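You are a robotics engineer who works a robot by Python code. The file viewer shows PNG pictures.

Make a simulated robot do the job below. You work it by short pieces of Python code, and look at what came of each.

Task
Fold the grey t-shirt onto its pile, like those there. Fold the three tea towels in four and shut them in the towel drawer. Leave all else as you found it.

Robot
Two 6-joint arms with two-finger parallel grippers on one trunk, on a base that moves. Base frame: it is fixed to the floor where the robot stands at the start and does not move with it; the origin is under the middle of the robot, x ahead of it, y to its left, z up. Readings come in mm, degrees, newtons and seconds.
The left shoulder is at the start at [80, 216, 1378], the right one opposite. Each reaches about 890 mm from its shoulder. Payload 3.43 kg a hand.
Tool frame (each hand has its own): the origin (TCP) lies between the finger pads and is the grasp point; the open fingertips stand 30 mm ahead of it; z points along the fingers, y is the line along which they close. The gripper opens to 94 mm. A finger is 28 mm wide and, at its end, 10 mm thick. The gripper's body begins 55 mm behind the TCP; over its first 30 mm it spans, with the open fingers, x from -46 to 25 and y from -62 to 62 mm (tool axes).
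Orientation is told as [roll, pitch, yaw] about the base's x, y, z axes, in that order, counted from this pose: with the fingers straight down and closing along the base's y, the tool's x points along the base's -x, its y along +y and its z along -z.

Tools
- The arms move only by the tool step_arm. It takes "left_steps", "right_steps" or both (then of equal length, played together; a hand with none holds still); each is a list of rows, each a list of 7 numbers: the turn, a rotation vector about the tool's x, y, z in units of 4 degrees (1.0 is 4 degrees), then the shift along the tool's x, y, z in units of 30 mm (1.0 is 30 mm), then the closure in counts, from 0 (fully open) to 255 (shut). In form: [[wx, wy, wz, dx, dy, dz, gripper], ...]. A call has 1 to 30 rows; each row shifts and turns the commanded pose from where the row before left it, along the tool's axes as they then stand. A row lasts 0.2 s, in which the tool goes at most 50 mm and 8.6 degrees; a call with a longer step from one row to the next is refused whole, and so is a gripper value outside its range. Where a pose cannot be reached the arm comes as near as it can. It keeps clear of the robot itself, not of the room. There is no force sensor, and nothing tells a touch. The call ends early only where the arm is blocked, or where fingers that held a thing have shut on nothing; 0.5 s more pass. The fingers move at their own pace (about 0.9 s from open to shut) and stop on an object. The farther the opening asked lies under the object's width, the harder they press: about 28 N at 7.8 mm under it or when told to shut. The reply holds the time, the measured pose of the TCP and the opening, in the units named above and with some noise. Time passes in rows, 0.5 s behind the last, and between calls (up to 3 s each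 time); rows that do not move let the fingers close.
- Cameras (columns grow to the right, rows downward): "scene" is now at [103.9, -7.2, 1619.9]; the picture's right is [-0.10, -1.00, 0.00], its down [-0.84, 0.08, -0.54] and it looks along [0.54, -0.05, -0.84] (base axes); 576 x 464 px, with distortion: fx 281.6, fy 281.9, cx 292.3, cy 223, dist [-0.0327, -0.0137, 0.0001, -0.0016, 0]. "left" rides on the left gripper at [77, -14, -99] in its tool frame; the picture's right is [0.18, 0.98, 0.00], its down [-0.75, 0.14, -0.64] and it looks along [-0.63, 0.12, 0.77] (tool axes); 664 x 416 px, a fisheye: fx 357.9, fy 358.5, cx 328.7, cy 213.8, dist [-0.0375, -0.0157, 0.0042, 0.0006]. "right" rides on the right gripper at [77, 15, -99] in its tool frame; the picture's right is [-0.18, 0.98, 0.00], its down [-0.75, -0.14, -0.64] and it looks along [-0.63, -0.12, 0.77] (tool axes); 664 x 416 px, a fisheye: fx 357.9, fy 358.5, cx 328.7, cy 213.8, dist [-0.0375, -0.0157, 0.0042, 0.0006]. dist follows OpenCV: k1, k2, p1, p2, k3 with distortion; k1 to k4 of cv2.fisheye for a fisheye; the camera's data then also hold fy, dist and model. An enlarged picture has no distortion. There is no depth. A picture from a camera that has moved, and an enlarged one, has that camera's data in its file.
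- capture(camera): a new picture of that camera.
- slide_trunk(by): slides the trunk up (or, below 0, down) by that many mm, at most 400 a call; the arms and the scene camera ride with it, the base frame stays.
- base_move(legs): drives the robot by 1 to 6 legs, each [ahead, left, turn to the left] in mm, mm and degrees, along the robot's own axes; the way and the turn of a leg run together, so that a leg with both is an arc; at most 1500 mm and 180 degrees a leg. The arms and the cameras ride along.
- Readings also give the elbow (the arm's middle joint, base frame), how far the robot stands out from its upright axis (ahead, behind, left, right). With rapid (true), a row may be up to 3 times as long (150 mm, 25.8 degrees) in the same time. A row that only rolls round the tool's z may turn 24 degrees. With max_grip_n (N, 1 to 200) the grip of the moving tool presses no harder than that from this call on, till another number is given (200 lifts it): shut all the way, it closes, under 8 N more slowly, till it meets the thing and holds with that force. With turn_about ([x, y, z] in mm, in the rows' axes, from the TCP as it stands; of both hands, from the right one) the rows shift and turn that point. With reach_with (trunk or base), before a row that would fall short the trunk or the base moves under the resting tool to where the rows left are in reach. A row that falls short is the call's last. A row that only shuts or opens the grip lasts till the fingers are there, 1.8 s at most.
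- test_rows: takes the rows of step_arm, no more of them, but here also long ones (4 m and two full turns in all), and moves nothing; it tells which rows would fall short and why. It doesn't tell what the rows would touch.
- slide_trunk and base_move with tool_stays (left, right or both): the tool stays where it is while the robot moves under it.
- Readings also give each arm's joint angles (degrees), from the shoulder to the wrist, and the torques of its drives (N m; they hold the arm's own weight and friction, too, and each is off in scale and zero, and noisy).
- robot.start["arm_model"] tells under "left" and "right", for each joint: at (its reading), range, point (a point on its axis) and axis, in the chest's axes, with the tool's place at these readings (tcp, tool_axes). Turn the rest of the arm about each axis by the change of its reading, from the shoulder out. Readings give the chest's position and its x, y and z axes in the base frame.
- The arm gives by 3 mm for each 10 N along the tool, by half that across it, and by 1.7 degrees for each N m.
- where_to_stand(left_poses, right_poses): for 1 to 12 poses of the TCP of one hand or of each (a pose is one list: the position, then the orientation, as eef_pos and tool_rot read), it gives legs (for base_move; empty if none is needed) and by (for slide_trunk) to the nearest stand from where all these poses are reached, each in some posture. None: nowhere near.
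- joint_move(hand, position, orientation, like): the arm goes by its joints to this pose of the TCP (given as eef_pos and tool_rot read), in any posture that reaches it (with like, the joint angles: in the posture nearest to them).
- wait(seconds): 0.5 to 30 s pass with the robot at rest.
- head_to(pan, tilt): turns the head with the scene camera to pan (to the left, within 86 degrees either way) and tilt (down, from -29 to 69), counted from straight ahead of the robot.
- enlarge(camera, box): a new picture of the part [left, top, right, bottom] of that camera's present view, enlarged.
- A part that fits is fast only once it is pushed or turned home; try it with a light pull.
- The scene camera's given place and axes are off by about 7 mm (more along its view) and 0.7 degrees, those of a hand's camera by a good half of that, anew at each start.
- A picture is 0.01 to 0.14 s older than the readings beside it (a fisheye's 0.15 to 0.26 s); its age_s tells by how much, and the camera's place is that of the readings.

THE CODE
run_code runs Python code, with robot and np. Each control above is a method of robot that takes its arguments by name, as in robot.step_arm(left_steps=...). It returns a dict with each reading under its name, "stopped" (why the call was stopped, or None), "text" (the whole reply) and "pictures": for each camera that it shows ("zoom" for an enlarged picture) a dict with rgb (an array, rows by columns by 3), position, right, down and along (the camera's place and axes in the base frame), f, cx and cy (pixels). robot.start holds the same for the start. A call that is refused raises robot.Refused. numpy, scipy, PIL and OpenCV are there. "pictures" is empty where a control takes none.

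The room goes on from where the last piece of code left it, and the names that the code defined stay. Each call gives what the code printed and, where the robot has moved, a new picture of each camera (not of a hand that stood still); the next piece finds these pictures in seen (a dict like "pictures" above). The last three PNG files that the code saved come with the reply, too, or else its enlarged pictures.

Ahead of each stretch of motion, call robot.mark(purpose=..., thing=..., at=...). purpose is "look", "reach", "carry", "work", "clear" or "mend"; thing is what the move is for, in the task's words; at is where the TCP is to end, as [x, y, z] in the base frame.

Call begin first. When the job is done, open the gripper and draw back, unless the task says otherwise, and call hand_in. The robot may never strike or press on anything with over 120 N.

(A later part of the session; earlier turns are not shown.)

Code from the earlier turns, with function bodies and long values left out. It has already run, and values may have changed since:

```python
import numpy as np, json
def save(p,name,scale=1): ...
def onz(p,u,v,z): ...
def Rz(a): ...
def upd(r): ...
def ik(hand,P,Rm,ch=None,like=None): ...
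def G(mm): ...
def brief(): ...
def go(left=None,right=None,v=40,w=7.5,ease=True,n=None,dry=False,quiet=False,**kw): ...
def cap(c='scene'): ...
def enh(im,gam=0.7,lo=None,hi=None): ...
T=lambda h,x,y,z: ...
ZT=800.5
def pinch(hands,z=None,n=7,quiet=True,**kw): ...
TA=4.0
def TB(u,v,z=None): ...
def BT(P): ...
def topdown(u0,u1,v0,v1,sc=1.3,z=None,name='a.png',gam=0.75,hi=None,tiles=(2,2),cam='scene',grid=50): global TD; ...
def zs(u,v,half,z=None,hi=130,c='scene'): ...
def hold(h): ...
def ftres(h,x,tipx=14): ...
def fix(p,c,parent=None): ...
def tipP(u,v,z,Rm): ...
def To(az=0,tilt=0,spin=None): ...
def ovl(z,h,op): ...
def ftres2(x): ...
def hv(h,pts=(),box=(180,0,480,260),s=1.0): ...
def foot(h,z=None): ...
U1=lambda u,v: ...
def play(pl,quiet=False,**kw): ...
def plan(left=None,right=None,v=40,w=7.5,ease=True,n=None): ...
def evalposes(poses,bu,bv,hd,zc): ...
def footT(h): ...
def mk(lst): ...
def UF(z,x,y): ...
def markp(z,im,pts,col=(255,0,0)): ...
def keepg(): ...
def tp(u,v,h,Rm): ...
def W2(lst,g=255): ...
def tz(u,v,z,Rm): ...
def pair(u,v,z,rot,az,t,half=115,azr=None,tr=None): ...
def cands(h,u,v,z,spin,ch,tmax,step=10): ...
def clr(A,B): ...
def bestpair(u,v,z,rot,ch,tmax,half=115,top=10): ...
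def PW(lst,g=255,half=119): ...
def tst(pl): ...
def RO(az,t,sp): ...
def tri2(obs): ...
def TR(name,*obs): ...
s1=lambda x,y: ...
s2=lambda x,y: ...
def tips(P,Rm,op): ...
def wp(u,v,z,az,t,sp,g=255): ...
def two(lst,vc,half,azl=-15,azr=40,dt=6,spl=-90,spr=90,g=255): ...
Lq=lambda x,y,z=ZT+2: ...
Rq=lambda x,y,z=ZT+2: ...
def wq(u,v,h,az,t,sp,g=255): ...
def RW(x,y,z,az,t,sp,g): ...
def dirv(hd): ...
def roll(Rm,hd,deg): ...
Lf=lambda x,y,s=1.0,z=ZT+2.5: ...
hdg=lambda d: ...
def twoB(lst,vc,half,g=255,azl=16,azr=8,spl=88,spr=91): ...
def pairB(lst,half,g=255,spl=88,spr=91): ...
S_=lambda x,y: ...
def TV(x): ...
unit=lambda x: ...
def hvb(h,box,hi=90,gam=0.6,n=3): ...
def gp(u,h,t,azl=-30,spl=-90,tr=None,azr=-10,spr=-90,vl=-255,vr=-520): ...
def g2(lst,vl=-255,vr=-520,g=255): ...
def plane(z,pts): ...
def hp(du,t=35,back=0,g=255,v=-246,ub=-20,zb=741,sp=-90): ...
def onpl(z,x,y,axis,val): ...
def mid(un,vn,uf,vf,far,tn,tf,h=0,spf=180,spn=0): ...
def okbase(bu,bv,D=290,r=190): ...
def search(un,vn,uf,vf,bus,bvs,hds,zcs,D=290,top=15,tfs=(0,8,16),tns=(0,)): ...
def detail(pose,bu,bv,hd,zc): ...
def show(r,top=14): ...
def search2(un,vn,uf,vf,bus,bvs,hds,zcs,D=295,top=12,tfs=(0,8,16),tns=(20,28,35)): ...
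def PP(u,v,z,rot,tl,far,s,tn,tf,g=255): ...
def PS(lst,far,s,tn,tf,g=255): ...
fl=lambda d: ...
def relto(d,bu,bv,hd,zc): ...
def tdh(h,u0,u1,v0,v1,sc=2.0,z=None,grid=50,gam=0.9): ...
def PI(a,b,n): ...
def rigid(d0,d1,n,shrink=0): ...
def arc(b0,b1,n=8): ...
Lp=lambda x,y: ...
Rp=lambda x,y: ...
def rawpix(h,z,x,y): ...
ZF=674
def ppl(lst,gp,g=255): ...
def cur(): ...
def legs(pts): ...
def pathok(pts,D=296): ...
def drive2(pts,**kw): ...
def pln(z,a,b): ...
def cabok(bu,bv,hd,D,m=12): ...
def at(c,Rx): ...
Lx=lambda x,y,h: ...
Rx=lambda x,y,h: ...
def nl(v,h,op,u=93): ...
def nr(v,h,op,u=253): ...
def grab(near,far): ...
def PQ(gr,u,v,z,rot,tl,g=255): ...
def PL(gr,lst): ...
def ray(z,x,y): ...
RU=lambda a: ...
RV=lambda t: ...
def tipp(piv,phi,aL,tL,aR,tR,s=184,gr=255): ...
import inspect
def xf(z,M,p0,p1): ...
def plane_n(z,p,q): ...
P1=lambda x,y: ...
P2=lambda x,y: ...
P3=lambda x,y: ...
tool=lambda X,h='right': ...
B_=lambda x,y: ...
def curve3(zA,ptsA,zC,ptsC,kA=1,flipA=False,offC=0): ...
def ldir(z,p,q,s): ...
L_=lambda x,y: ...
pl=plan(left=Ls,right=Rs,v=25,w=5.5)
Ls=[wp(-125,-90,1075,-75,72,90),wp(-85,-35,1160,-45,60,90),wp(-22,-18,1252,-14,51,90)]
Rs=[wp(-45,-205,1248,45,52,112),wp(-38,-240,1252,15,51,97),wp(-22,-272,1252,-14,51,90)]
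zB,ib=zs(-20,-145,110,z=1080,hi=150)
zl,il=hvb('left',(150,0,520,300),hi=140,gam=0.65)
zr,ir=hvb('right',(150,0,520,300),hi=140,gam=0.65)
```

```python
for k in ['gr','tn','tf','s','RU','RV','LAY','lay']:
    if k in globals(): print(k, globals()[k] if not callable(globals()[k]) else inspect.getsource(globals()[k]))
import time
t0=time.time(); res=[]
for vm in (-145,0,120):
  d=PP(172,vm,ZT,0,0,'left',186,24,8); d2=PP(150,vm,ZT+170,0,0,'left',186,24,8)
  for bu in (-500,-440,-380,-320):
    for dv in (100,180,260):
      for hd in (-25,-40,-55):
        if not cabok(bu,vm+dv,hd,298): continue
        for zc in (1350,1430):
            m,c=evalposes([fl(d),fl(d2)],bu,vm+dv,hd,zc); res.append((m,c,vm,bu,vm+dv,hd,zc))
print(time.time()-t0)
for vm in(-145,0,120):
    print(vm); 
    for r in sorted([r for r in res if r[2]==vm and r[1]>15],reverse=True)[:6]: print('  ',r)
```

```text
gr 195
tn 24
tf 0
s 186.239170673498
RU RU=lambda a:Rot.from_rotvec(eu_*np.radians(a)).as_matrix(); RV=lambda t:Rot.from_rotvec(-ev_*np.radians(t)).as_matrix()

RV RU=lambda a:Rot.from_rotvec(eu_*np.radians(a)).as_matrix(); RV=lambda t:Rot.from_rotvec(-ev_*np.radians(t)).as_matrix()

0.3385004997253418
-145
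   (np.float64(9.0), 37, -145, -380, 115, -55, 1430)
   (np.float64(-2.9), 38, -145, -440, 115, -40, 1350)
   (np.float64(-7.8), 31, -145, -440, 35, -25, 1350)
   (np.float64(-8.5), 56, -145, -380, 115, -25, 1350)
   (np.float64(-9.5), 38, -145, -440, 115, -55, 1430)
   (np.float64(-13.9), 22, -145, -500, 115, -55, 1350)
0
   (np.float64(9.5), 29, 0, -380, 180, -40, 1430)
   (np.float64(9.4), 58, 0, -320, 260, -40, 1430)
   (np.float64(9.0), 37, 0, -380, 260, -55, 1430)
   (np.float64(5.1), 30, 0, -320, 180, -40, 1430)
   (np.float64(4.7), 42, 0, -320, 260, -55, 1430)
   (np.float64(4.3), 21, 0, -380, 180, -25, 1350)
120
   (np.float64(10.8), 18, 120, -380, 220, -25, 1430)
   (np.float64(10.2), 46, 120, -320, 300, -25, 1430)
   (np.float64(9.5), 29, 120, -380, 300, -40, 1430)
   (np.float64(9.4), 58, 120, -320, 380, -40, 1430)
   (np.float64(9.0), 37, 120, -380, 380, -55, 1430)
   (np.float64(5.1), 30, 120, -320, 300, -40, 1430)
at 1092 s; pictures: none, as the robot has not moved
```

```python
def g3(lst,vl,vr,g=255):
    return dict(left=[wq(u,vl,h,-14,t,90,g) for u,h,t in lst],right=[wq(u,vr,h,-14,t,90,g) for u,h,t in lst])
pth=[(25,440,51),(50,422,50),(100,378,50),(200,284,50),(292,196,50),(252,188,50),(165,110,50),(104,48,50),(80,24,50),(65,10,50)]
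d=g3(pth,135,-135)
for bu in(-520,-505,-490):
    print(bu,pathok([(bu,0,0)],298),[evalposes([(a[0],a[1],b[0],b[1])],bu,0,0,1505) for a,b in zip(d['left'],d['right'])])
```

```text
-520 [True, True, True, True, True, True, True, True, True] [(np.float64(8.5), 115), (np.float64(14.5), 115), (np.float64(27.3), 115), (np.float64(52.5), 115), (np.float64(5.0), 115), (np.float64(19.1), 115), (np.float64(26.7), 115), (np.float64(22.7), 115), (np.float64(19.7), 115), (np.float64(17.9), 115)]
-505 [True, True, True, True, True, True, True, True, True] [(np.float64(5.9), 115), (np.float64(11.8), 115), (np.float64(24.5), 115), (np.float64(51.2), 115), (np.float64(11.2), 115), (np.float64(25.1), 115), (np.float64(31.8), 115), (np.float64(27.0), 115), (np.float64(23.7), 115), (np.float64(21.6), 115)]
-490 [True, True, True, True, True, True, True, True, True] [(np.float64(3.4), 115), (np.float64(9.2), 115), (np.float64(21.8), 115), (np.float64(50.1), 115), (np.float64(17.3), 115), (np.float64(31.0), 115), (np.float64(36.7), 115), (np.float64(31.2), 115), (np.float64(27.5), 115), (np.float64(25.2), 115)]
at 1092 s; pictures: none, as the robot has not moved
```

```python
robot.mark(purpose='carry',thing='red tea towel',at=list(map(float,wq(20,145,456,-14,51,90)[0])))
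go(left=[wp(-22,-16,1258,-14,51,90)],right=[wp(-22,-286,1258,-14,51,90)],n=3,quiet=True)
drive2([(-510,0,0)])
upd(robot.wait(seconds=1.0)); brief()
print(BT(T('left',0,0,30)).round(),BT(T('right',0,0,30)).round())
zB,ib=zs(20,10,110,z=1080,hi=150); save(ib,'b.png',1.7)
zl,il=hvb('left',(250,0,664,300),hi=140,gam=0.65)
zr,ir=hvb('right',(250,0,664,300),hi=140,gam=0.65)
save(np.hstack([il,ir]),'a.png')
```

```text
base [-502.8   -5.    -0.4] chest [-507.   -2. 1505.] None
left [639.3, 387.7, 1277.3] [-50.6, 10.8, 89.0] open 1.7 err [-0.2 -2.   0.3] tq [1.07, 8.97, 0.15, 6.61, 0.2, 0.83, 0.05]
right [660.2, 118.1, 1277.7] [-50.2, 11.0, 89.1] open 2.0 err [-0.3 -2.1  0. ] tq [1.24, 8.08, -0.67, 3.25, -0.37, 0.64, 0.0]
t 1096.5 base [153.7, 202.4, 3.6] chest z 1504.8 stopped None
[  17.  140. 1259.] [  19. -131. 1259.]
at 1098 s; pictures: scene, right, left, b.png, a.png
```

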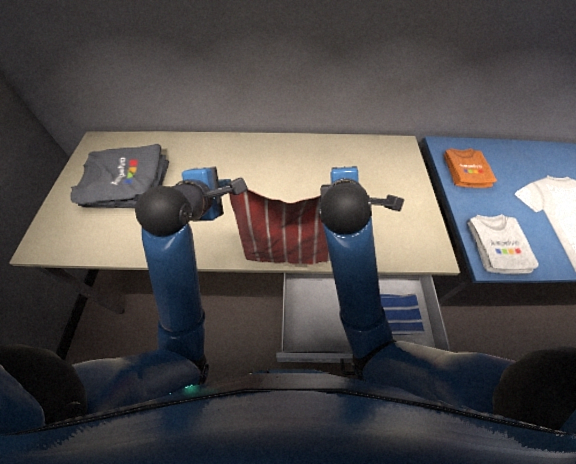

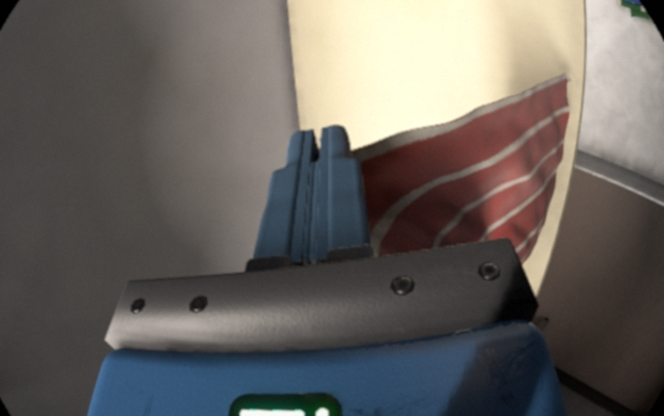

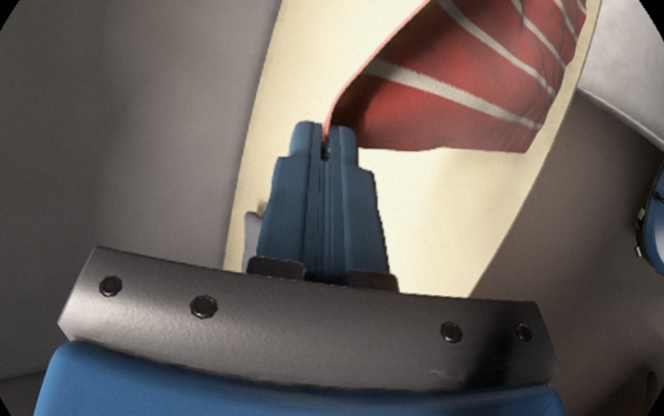

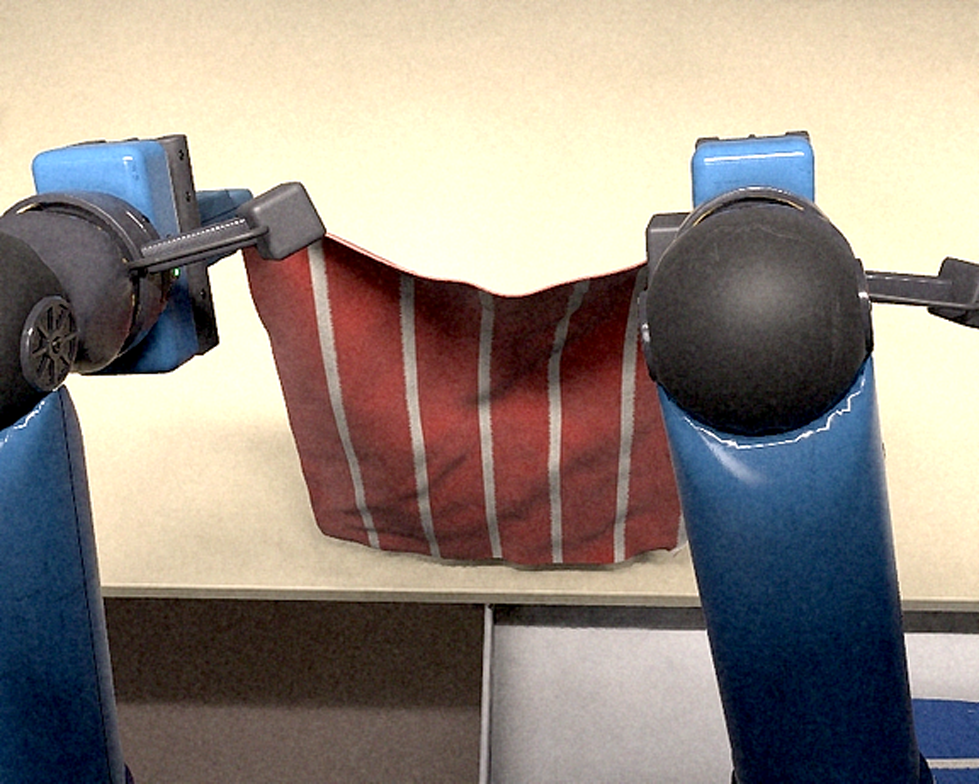

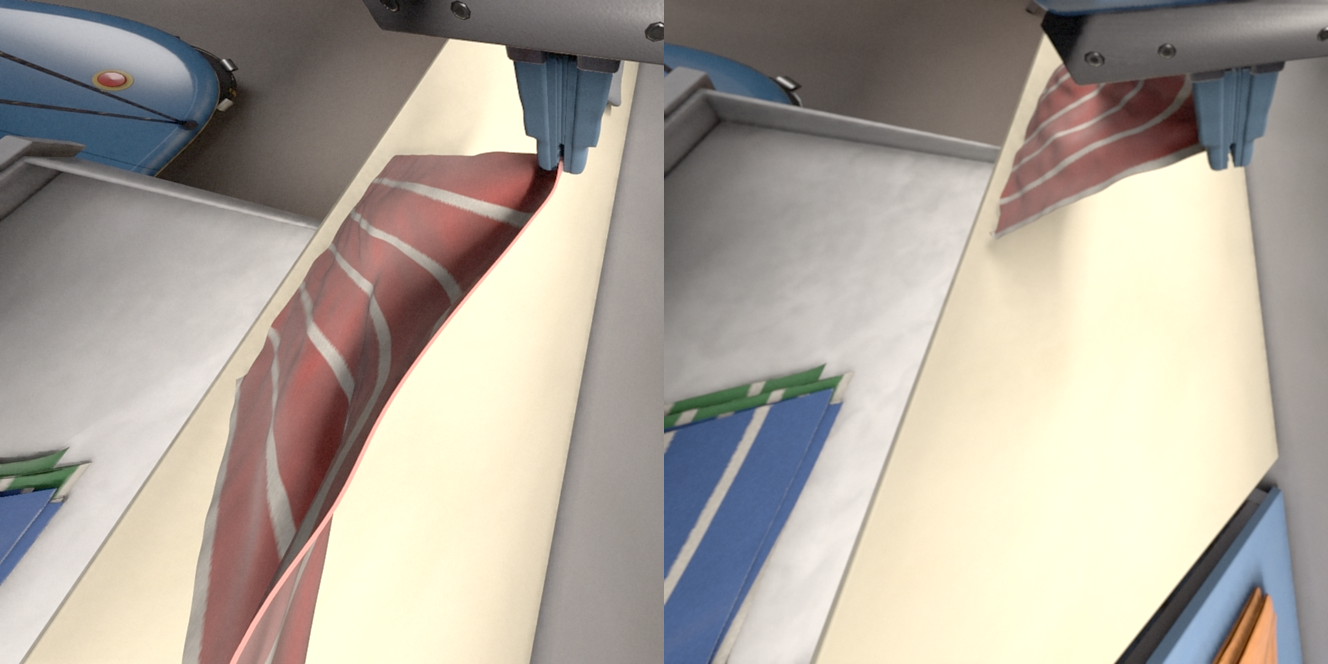

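```python
BL=TR('bottom left',B_(323,535),Lp(393,156))
BR=TR('bottom right',Lp(237,381),Rp(993,237))
t5=TR('top s5',B_(407,277),Lp(457,298))
t4=TR('top s4',B_(487,293),Lp(408,372))
print(np.linalg.norm(BL-BR))
for x,y in[(378,548),(436,556),(497,559),(556,563),(619,562)]: print(BT(onz(zB,x/1.7,y/1.7,ZT+8)).round())
for x,y in[(120,586),(400,589),(900,600)]: print('edge',BT(onz(zB,x/1.7,y/1.7,ZT)).round())
print('edge L',Lx(400,105,0),Lx(100,530,0),'R',Rx(985,205,0),Rx(850,560,0))
```

```text
bottom left [ 27. 147. 864.] [0.2 0.2]
bottom right [  18. -138.  834.] [3.7 3.7]
top s5 [  21.   55. 1202.] [1. 1.]
top s4 [  27.   12. 1176.] [1. 1.]
287.2967102390963
[ 42. 111. 808.]
[ 34.  62. 809.]
[ 31.  12. 808.]
[ 28. -37. 808.]
[ 28. -89. 808.]
edge [ 13. 321. 800.]
edge [  9.  91. 800.]
edge [  -3. -317.  800.]
edge L [  4.3 242.5 800.5] [ -12.3 -258.9  800.5] R [  7.9 -91.2 800.5] [  -3.6 -401.8  800.5]
at 1098 s; pictures: none, as the robot has not moved
```

```python
vl,vr=142,-134
d=g3([(28,442,51),(50,422,50),(100,378,50),(200,284,50),(290,198,50)],vl,vr)
robot.mark(purpose='work',thing='red tea towel, first fold',at=list(map(float,d['left'][-1][0])))
go(**d,v=20,w=5)
zl,il=hvb('left',(250,0,664,300),hi=140,gam=0.65)
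zr,ir=hvb('right',(250,0,664,300),hi=140,gam=0.65)
save(np.hstack([il,ir]),'a.png')
topdown(-20,340,-220,220,sc=2.0,name='b.png')
```

```text
left rows 27 margin 4.1 at 0 [ -5   6   0 143   7 -98  99] jump 7
right rows 27 margin 10.2 at 0 [ -26   10    0  137  -31 -102  -83] jump 8
arm-arm clearance 117 at 0
left arm-table 294 at 26 hand body-table 198 at 26
right arm-table 294 at 26 hand body-table 198 at 26
left [912.0, 408.2, 1017.7] [-49.1, 10.7, 89.4] open 1.7 err [ 0.2 -0.7 -0.1] tq [0.28, 19.72, 0.04, 9.04, 0.15, 0.64, 0.11]
right [931.8, 133.1, 1016.9] [-49.1, 10.6, 89.3] open 2.0 err [ 0.8 -0.4 -0.9] tq [0.78, 15.89, -0.62, 4.84, -0.34, 0.43, -0.03]
t 1104.7 base [153.7, 202.4, 3.6] chest z 1504.8 stopped None
at 1105 s; pictures: scene, right, left, a.png, b.png
```

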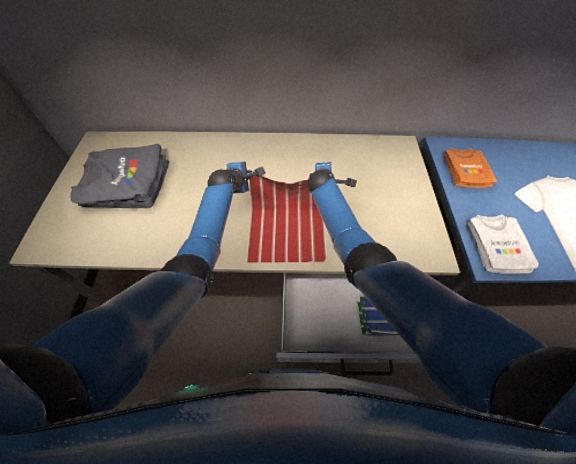

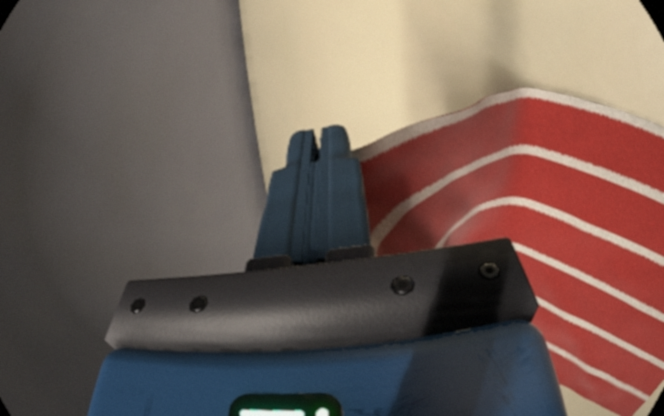

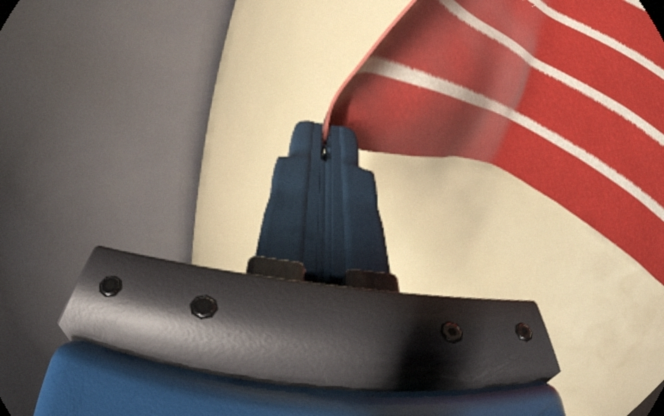

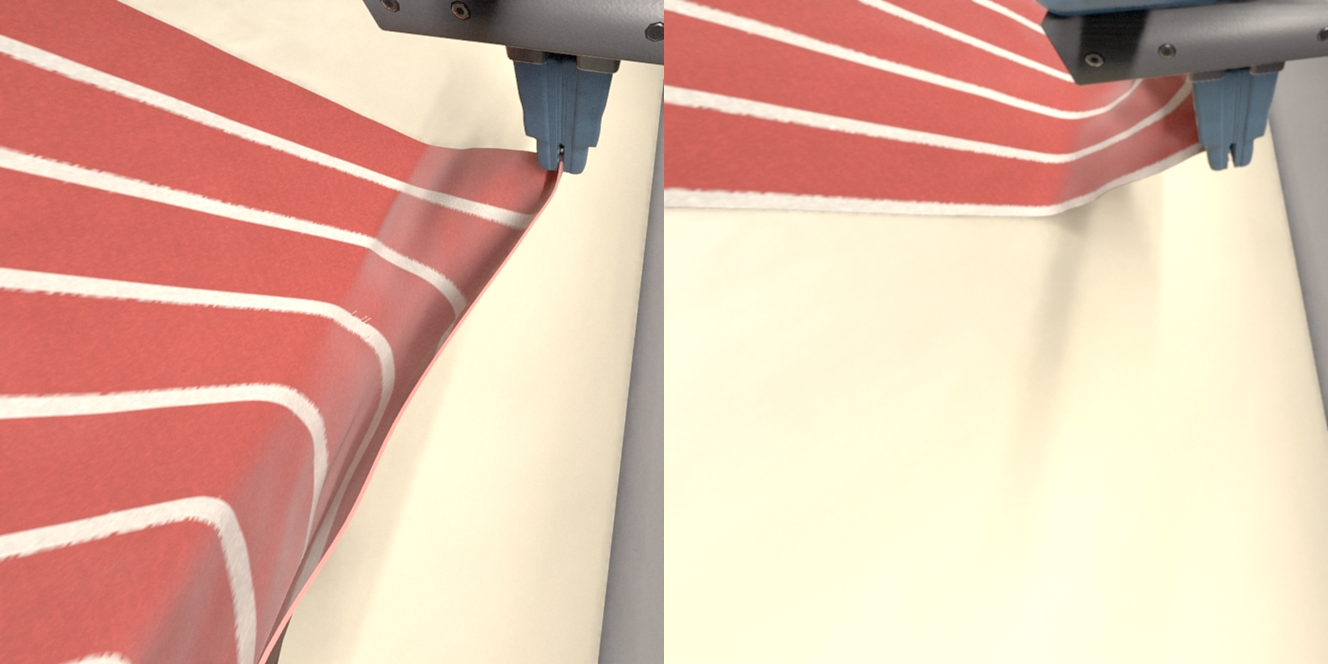

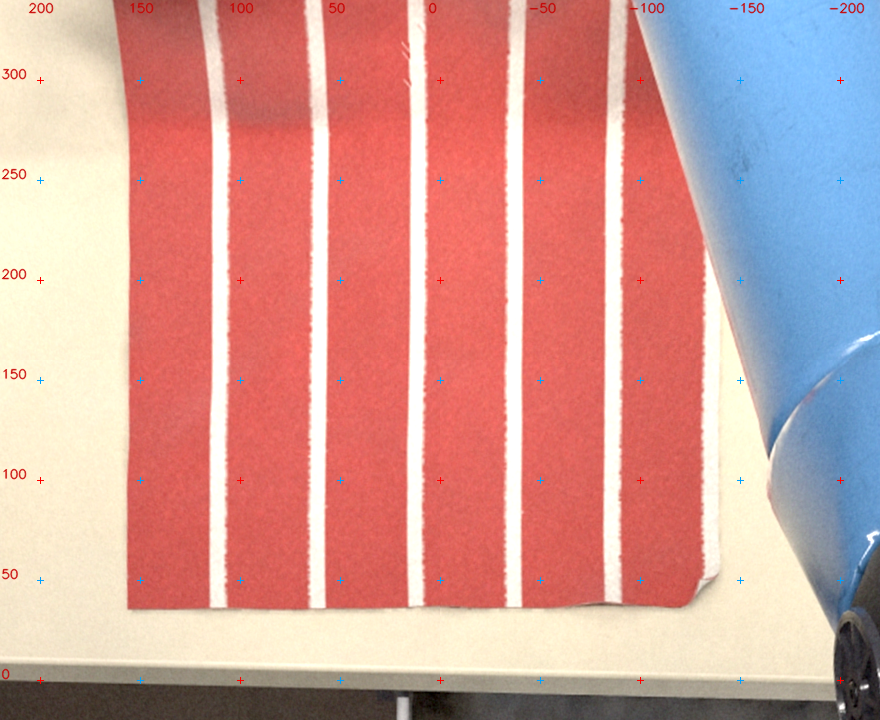

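```python
z_,i_=zs(45,-125,16,z=ZT+3,hi=230); 
z2,i2=zs(45,-60,30,z=ZT+3,hi=230)
save(np.hstack([i_,i2[:i_.shape[0]]]) if i_.shape[0]<=i2.shape[0] else i_,'a.png',1.2)
pl_=cap('left'); save(enh(pl_['rgb'],0.8,0,220),'b.png',1.6)
```

```text
at 1105 s; pictures: a.png, b.png
```

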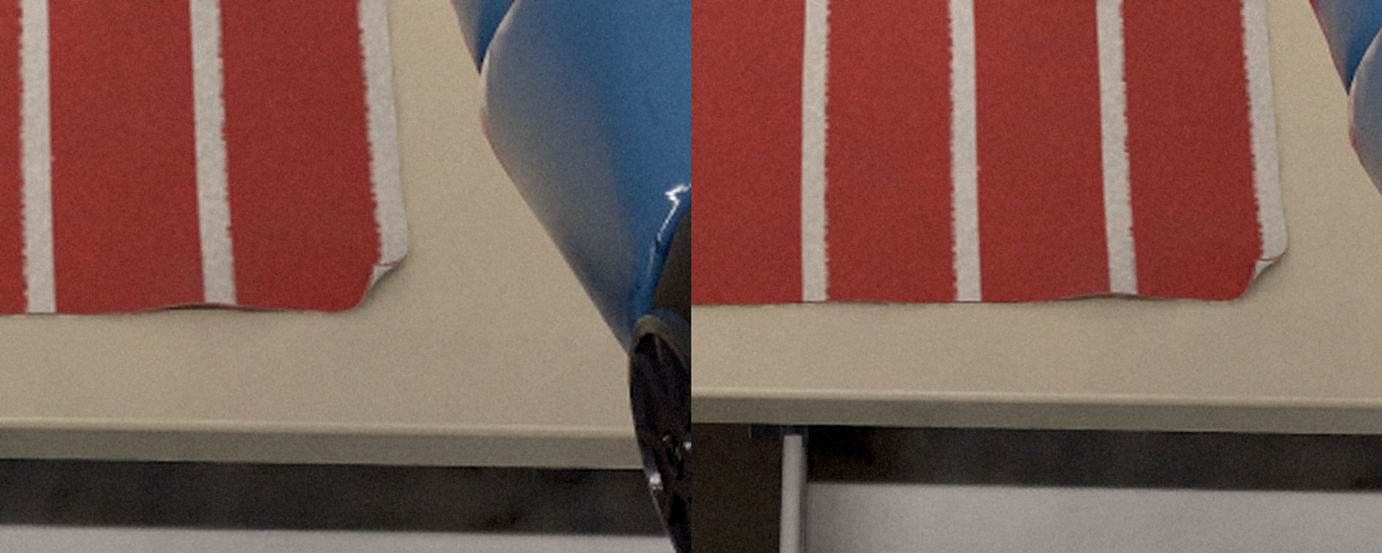

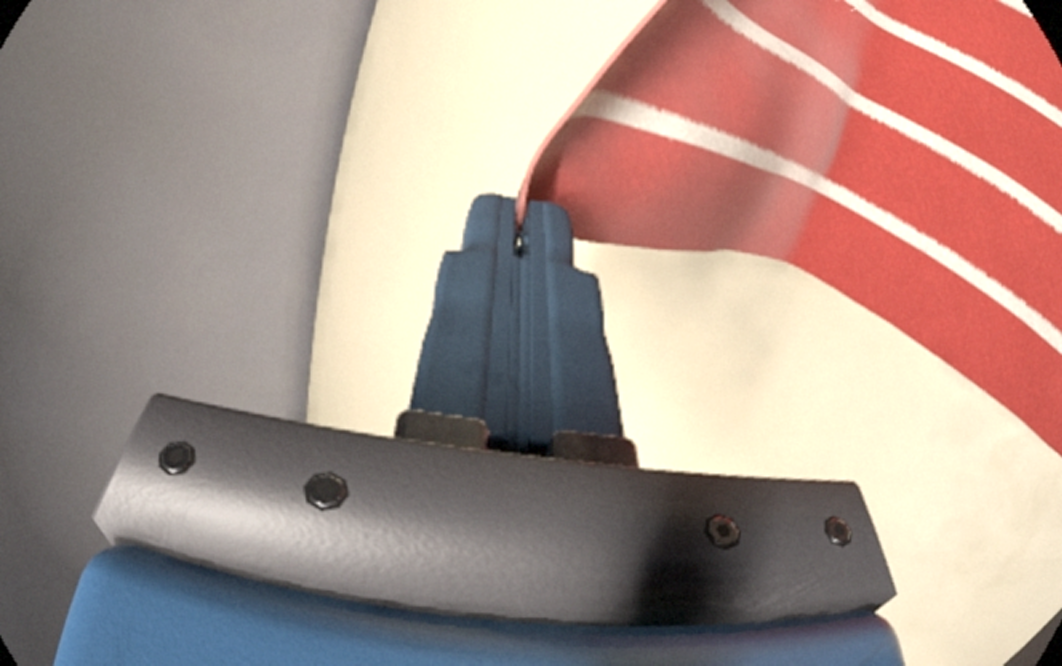

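```python
d=g3([(240,190,50),(152,112,50),(92,50,50),(68,26,50)],vl,vr)
robot.mark(purpose='work',thing='red tea towel, first fold',at=list(map(float,d['left'][-1][0])))
go(**d,v=18,w=5)
zl,il=hvb('left',(200,0,600,300),hi=200,gam=0.8)
zr,ir=hvb('right',(200,0,600,300),hi=200,gam=0.8)
save(np.hstack([il,ir]),'a.png')
topdown(-20,340,-220,220,sc=2.0,name='b.png')
```

```text
left rows 18 margin 21.2 at 0 [ -2  32   0  53  15 -36  85] jump 6
right rows 18 margin 13.6 at 0 [-14  36   0  45 -34 -40 -58] jump 7
arm-arm clearance 121 at 0
left arm-table 152 at 17 hand body-table 67 at 13
right arm-table 152 at 17 hand body-table 67 at 13
left [689.8, 392.8, 845.4] [-49.1, 10.7, 89.4] open 1.7 err [-0.5 -0.6 -0.4] tq [0.82, 8.81, 0.15, 8.35, 0.12, 0.58, 0.11]
right [709.7, 117.6, 845.2] [-49.1, 10.6, 89.3] open 2.0 err [ 0.2 -0.5 -0.6] tq [0.57, 8.39, -0.5, 4.05, -0.45, 0.11, 0.05]
t 1109.0 base [153.7, 202.4, 3.6] chest z 1504.8 stopped None
at 1109 s; pictures: scene, right, left, a.png, b.png
```

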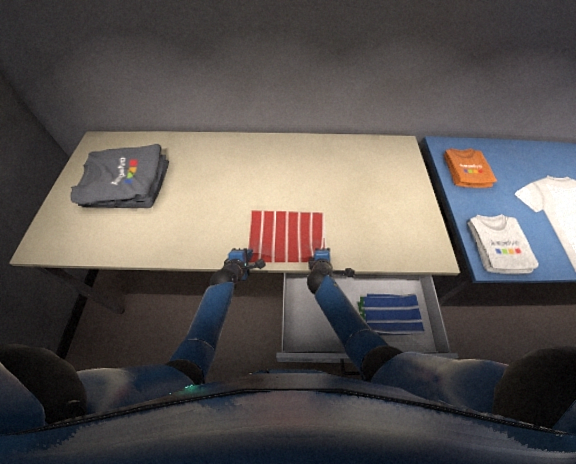

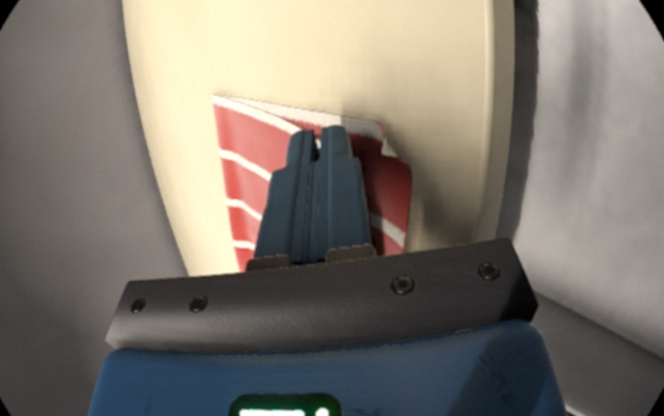

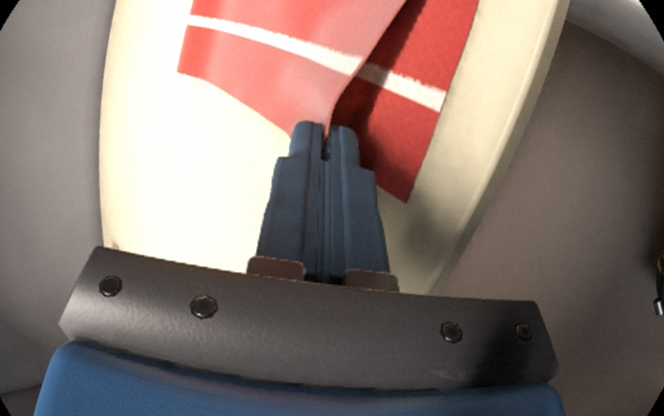

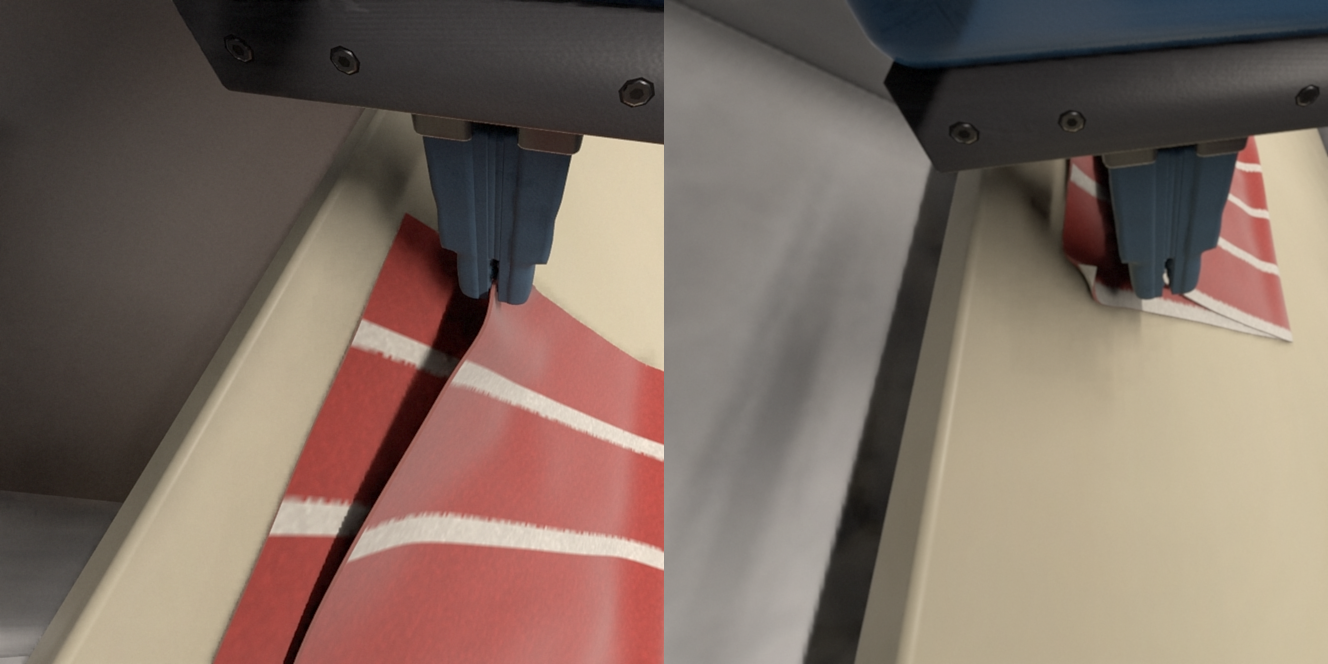

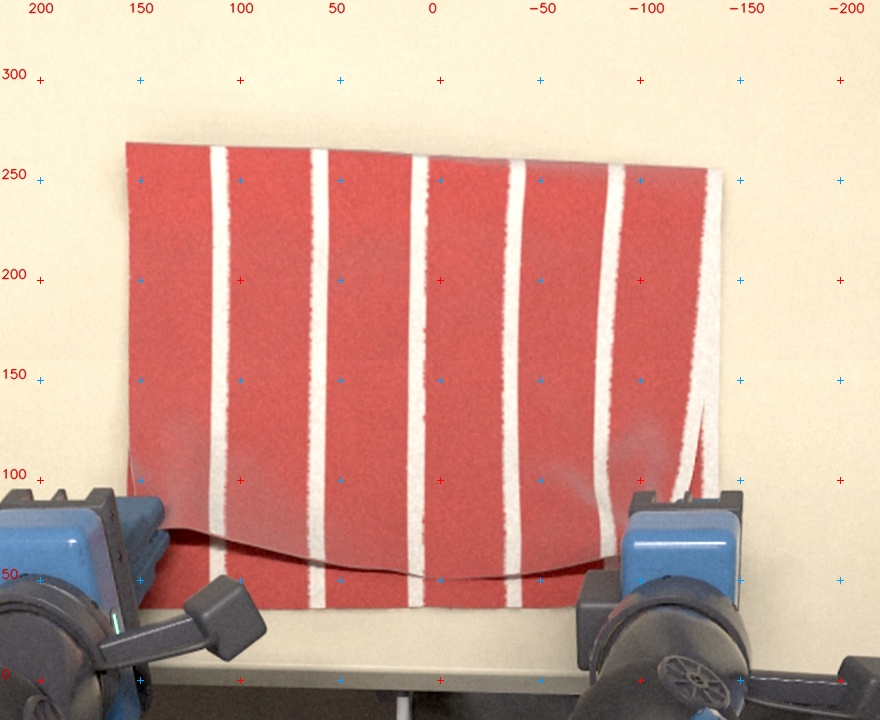

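```python
d=dict(left=[wq(52,144,18,-14,50,90),wq(46,144,13,-14,50,90)],right=[wq(60,-139,18,-14,50,90),wq(56,-141,13,-14,50,90)])
go(**d,n=4,quiet=True)
zl,il=hvb('left',(200,0,600,300),hi=200,gam=0.8)
zr,ir=hvb('right',(200,0,600,300),hi=200,gam=0.8)
save(np.hstack([il,ir]),'a.png')
topdown(-20,340,-220,220,sc=2.0,name='b.png')
```

```text
at 1110 s; pictures: scene, right, left, a.png, b.png
```

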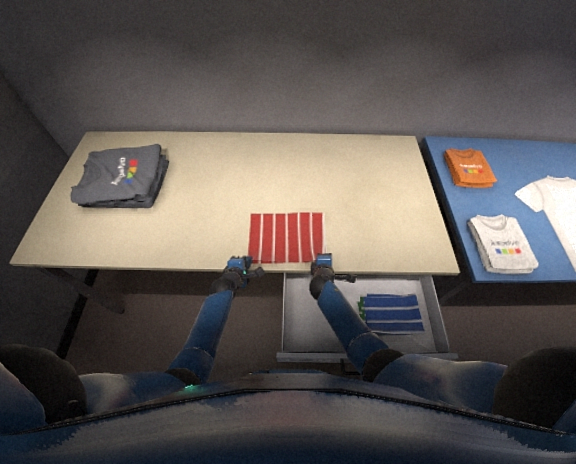

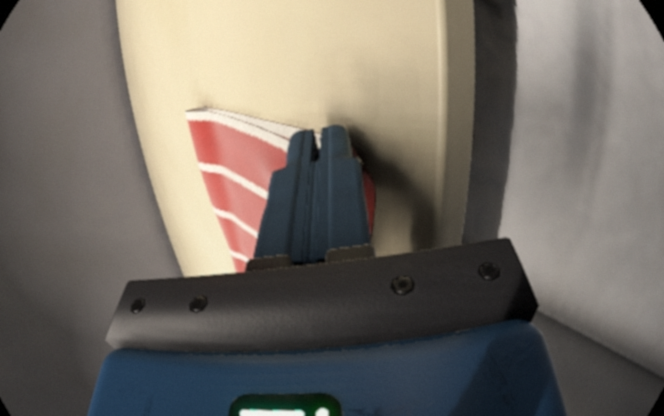

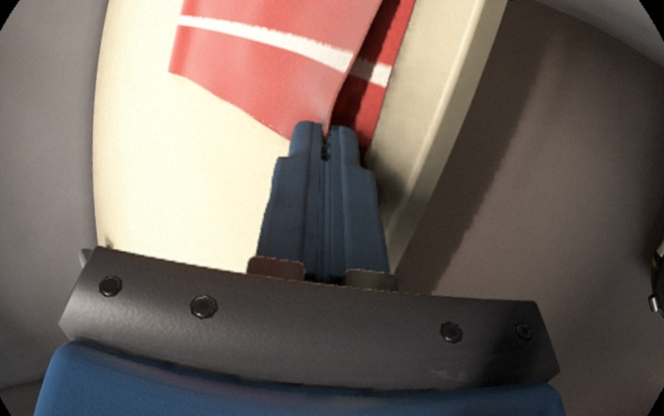

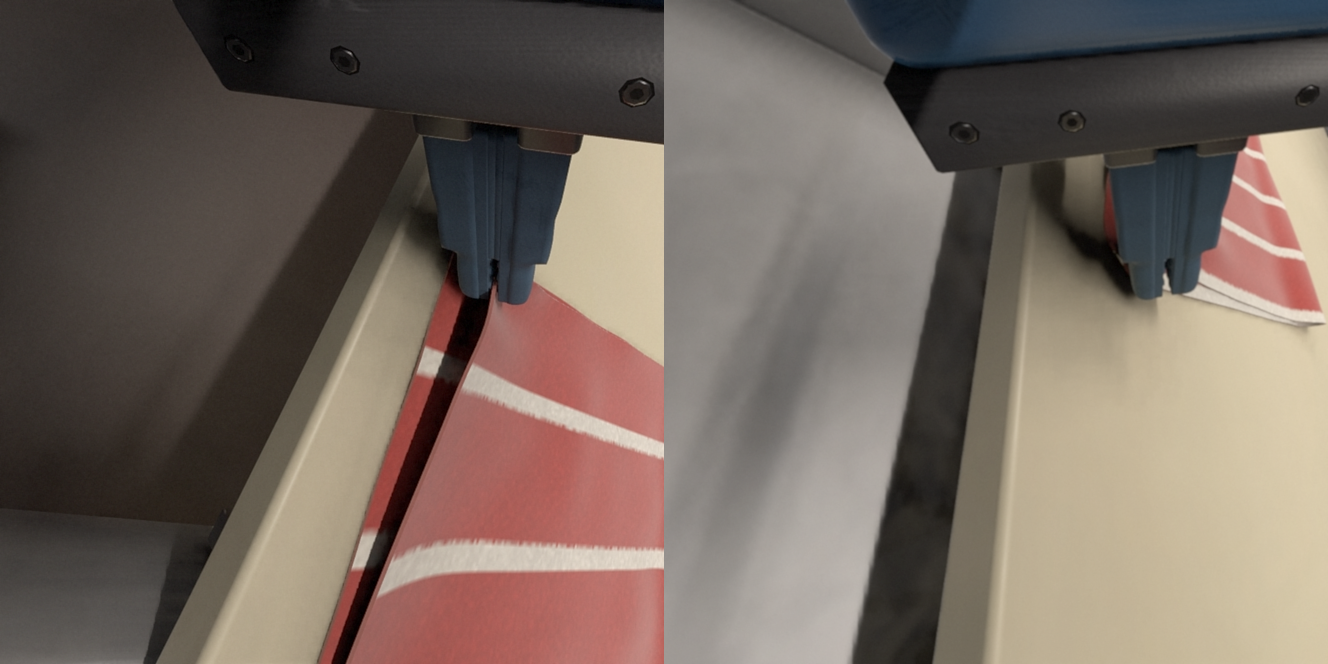

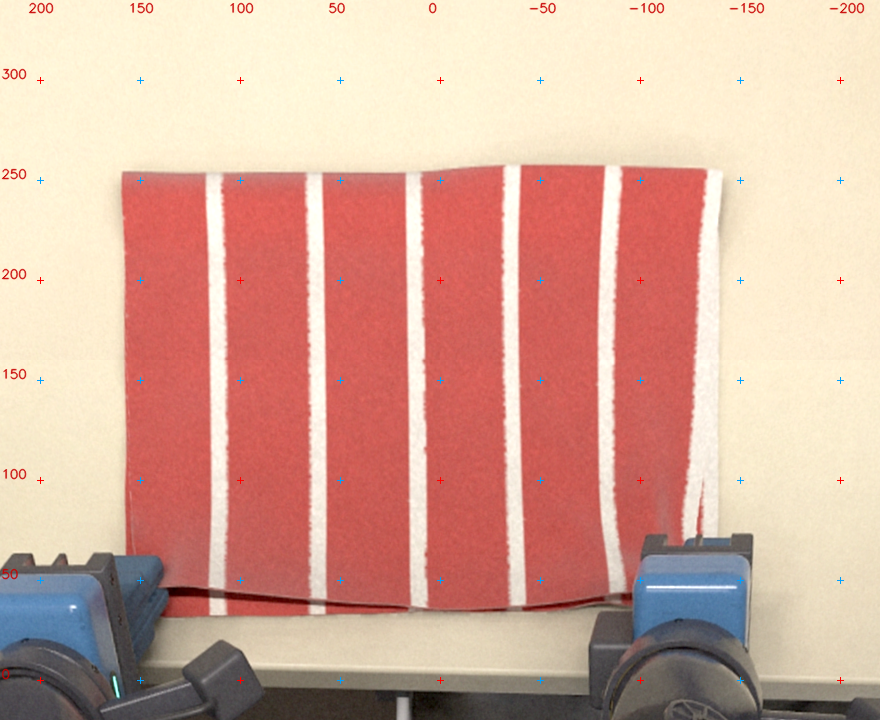

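```python
robot.mark(purpose='clear',thing='red tea towel',at=list(map(float,wq(-20,150,90,-14,45,90)[0])))
pl={'left':[wq(44,144,16,-14,50,90,G(8)),wq(43,144,19,-14,50,90,G(16)),wq(42,144,22,-14,50,90,G(22)),wq(42,144,22,-14,50,90,G(22))],
    'right':[wq(55,-141,16,-14,50,90,G(8)),wq(54,-141,19,-14,50,90,G(16)),wq(53,-141,22,-14,50,90,G(22)),wq(53,-141,22,-14,50,90,G(22))]}
play(pl,quiet=True)
go(left=[wq(18,150,32,-14,50,90,G(22)),wq(-25,160,90,-14,42,80,G(30))],right=[wq(24,-147,32,-14,50,90,G(22)),wq(-25,-150,90,-14,42,80,G(30))],v=20,quiet=True)
topdown(-20,340,-220,220,sc=2.0,name='b.png')
z2,i2=zs(60,10,50,z=ZT+3,hi=230); save(i2,'a.png',2)
```

```text
at 1113 s; pictures: scene, right, left, b.png, a.png
```

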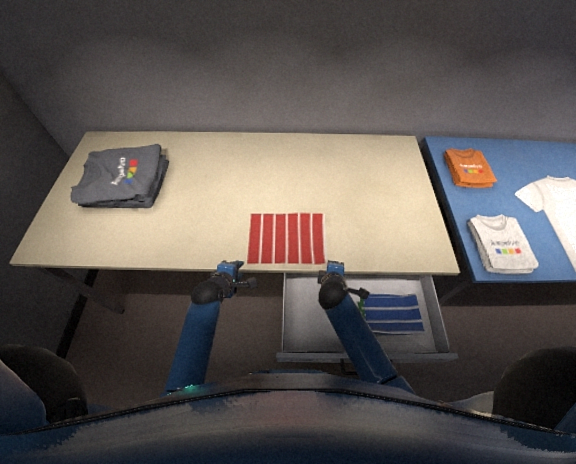

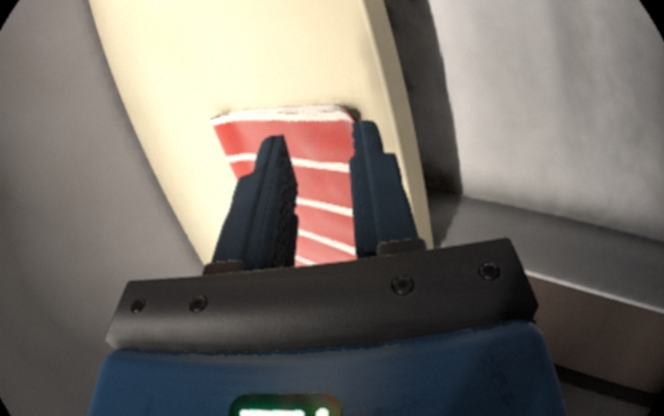

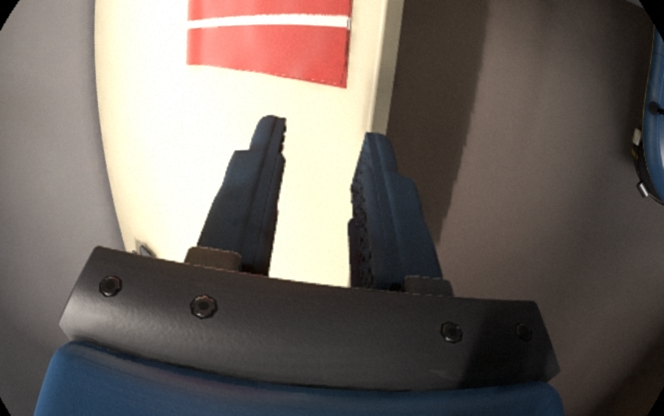

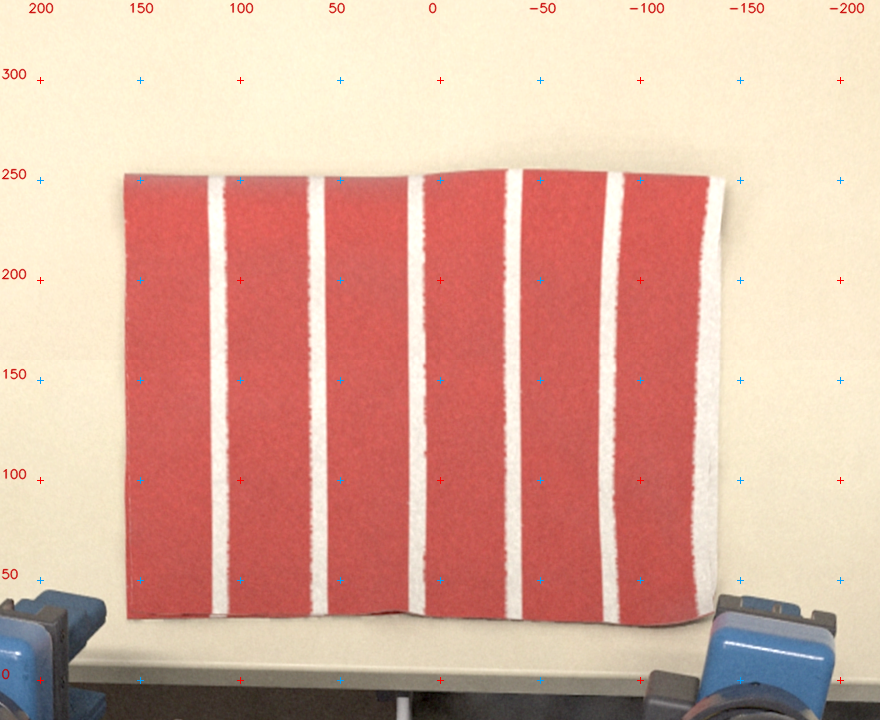

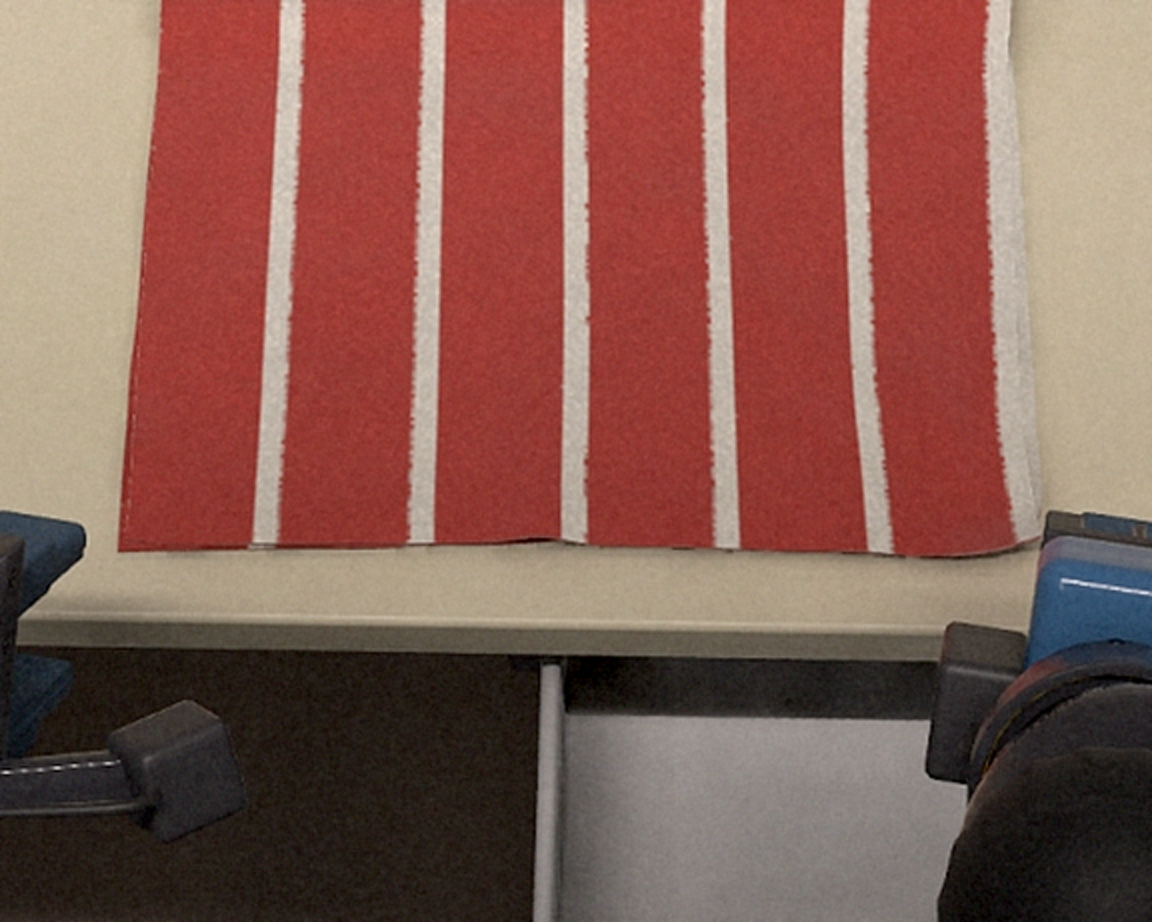

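```python
res=[]
for tf_ in (0,6):
  d=PP(141,10,ZT,0,0,'left',186,24,tf_); d2=PP(130,10,ZT+170,0,0,'left',186,24,tf_)
  for bu in (-420,-390,-360,-330,-300):
    for bv in (160,200,240,280):
      for hd in (-25,-35,-45):
        if not cabok(bu,bv,hd,298,25): continue
        for zc in (1400,1440,1480):
            m,c=evalposes([fl(d),fl(d2)],bu,bv,hd,zc); res.append((round(float(m),1),c,tf_,bu,bv,hd,zc))
for r in sorted([r for r in res if r[1]>25],reverse=True)[:12]: print('  ',r)
lay=[(-15,133,30),(-61,104,25),(-101,70,20),(-134,38,14),(-163,15,11)]
res=[]
ds_=[fl(PP(u,-125,ZF+h,90,tl,'left',186,24,0)) for u,h,tl in lay]+[fl(PP(-60,-125,ZT+180,90,15,'left',186,24,0))]
for bu in (-600,-560,-520,-480):
    for bv in (-200,-125,-50,25,100):
      for hd in (-20,0,20):
        if not cabok(bu,bv,hd,298,15): continue
        for zc in (1300,1360,1420):
            m,c=evalposes(ds_,bu,bv,hd,zc); res.append((round(float(m),1),c,bu,bv,hd,zc))
print()
for r in sorted([r for r in res if r[1]>15],reverse=True)[:12]: print('  ',r)
```

```text
(13.0, 39, 6, -360, 160, -35, 1480)
   (12.9, 52, 6, -330, 200, -35, 1480)
   (12.9, 39, 6, -390, 200, -45, 1480)
   (12.4, 26, 6, -390, 160, -45, 1480)
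   (12.2, 52, 6, -300, 280, -45, 1480)
   (12.1, 52, 6, -360, 240, -45, 1480)
   (12.0, 44, 6, -360, 200, -45, 1480)
   (11.9, 52, 6, -330, 240, -45, 1480)
   (11.3, 44, 6, -330, 160, -35, 1480)
   (10.7, 41, 6, -390, 200, -35, 1440)
   (10.4, 52, 6, -300, 240, -45, 1480)
   (10.4, 52, 6, -360, 240, -35, 1440)

   (14.2, 66, -600, -200, 20, 1420)
   (11.0, 66, -560, -200, 20, 1420)
   (10.0, 66, -600, -50, 0, 1420)
   (9.9, 66, -600, -125, 20, 1420)
   (9.4, 66, -560, -125, 20, 1420)
   (9.0, 66, -520, -125, 20, 1420)
   (8.9, 66, -600, -125, 0, 1420)
   (8.5, 66, -520, -200, 20, 1420)
   (8.5, 66, -600, -200, 0, 1420)
   (7.4, 66, -560, -50, 0, 1420)
   (7.0, 66, -600, 25, 0, 1420)
   (6.8, 66, -560, -125, 0, 1420)
at 1113 s; pictures: none, as the robot has not moved
```

```python
res=[]
for bu in (-600,-560,-520):
    for bv in (-200,-125,-50,25):
      for hd in (0,10,20,30):
        if not cabok(bu,bv,hd,298,15): continue
        for zc in (1400,1440,1480):
            m,c=evalposes(ds_,bu,bv,hd,zc); res.append((round(float(m),1),c,bu,bv,hd,zc))
for r in sorted([r for r in res if r[1]>15],reverse=True)[:12]: print('  ',r)
for st in[(-560,-125,0,1440),(-560,-125,10,1480),(-560,-50,0,1480)]:
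  chh=(TB(st[0],st[1],st[3]),Rz(TA+st[2])); print(st)
  for PLp,RLp,PRp,RRp in ds_:
    a,ma=ik('left',PLp,RLp,chh); b,mb=ik('right',PRp,RRp,chh); print('   ',np.round(a).astype(int),round(ma),np.round(b).astype(int),round(mb))
```

```text
(18.8, 66, -520, -200, 20, 1480)
   (18.8, 66, -560, -200, 10, 1480)
   (17.4, 66, -560, -200, 0, 1480)
   (17.3, 66, -520, -125, 10, 1480)
   (17.3, 66, -520, -200, 10, 1480)
   (17.3, 66, -560, -125, 0, 1480)
   (16.6, 66, -520, -200, 0, 1480)
   (16.1, 66, -520, -125, 0, 1480)
   (15.8, 66, -520, -50, 0, 1480)
   (15.2, 66, -560, -200, 30, 1440)
   (15.1, 66, -560, -50, 0, 1480)
   (15.0, 66, -600, -125, 10, 1440)
(-560, -125, 0, 1440)
    [-19   3   0  81 -12 -56 114] 58 [  -6    2    0   80   26  -53 -101] 58
    [-21   0   0  81 -10 -58 115] 57 [ -7  -2   0  81  26 -54 -99] 58
    [-22  -2   0  78  -9 -58 116] 55 [ -7  -4   0  78  27 -54 -99] 53
    [-23  -2   0  73  -6 -59 116] 47 [ -8  -4   0  72  27 -55 -98] 45
    [-24  -3   0  70  -5 -57 117] 42 [ -8  -5   0  69  28 -53 -99] 41
    [ -19    8    0  111   -5 -105  107] 10 [ -6   5   0 112  23 -99 -80] 16
(-560, -125, 10, 1480)
    [-29  12   0  61 -13 -46 116] 31 [   6   -2    0   77   30  -48 -108] 53
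    [-30   9   0  62 -11 -48 116] 31 [   6   -5    0   76   30  -48 -107] 52
    [-32   8   0  58 -10 -48 117] 27 [   5   -7    0   72   31  -48 -107] 45
    [-32   9   0  51  -7 -48 116] 19 [   5   -6    0   66   31  -48 -106] 36
    [-33  10   0  46  -6 -46 117] 15 [   5   -6    0   61   32  -47 -107] 31
    [-28  12   0  99  -5 -96 107] 19 [  6  -3   0 114  23 -94 -84] 21
(-560, -50, 0, 1480)
    [-30  11   0  64 -19 -49 129] 34 [   6    4    0   70   35  -52 -119] 42
    [-32   8   0  64 -17 -51 130] 33 [   6    1    0   70   34  -53 -118] 42
    [-33   7   0  59 -14 -51 131] 28 [   7   -1    0   66   33  -53 -118] 36
    [-34   9   0  52 -10 -50 130] 20 [   7    0    0   59   32  -53 -118] 28
    [-36   9   0  47  -9 -47 131] 15 [   7    0    0   55   33  -52 -119] 23
    [-29  10   0 101  -7 -97 117] 18 [  6   3   0 107  26 -97 -93] 18
at 1113 s; pictures: none, as the robot has not moved
```

```python
stand=(-345,200,-37)
print(pathok([stand],298), evalposes([fl(PP(141,10,ZT,0,0,'left',186,24,6)),fl(PP(141,10,ZT+80,0,0,'left',186,24,6)),fl(PP(130,10,ZT+175,0,0,'left',186,24,6))],*stand,1475))
dpre=PP(141,10,ZT+75,0,0,'left',186,24,6,G(46))
dn=relto(dpre,*stand,1475)
print({h:BT(x[0]).round() for h,x in dn.items()})
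go(left=[dn['left']],right=[dn['right']],v=35,w=7,dry=True)
```

```text
[True, True, True, True, True, True, True, True, True] (np.float64(11.5), 50)
{'left': array([ 68., 186., 935.]), 'right': array([-78.,  77., 938.])}
left rows 10 margin 30.0 at 9 [ -4  20   0  69  -4 -85  41] jump 7
right rows 10 margin 44.7 at 7 [-40   1   0  92  -6 -70  -3] jump 6
arm-arm clearance 51 at 8
left arm-table 260 at 2 hand body-table 175 at 6
right arm-table 267 at 0 hand body-table 999 at None
at 1113 s; pictures: none, as the robot has not moved
```

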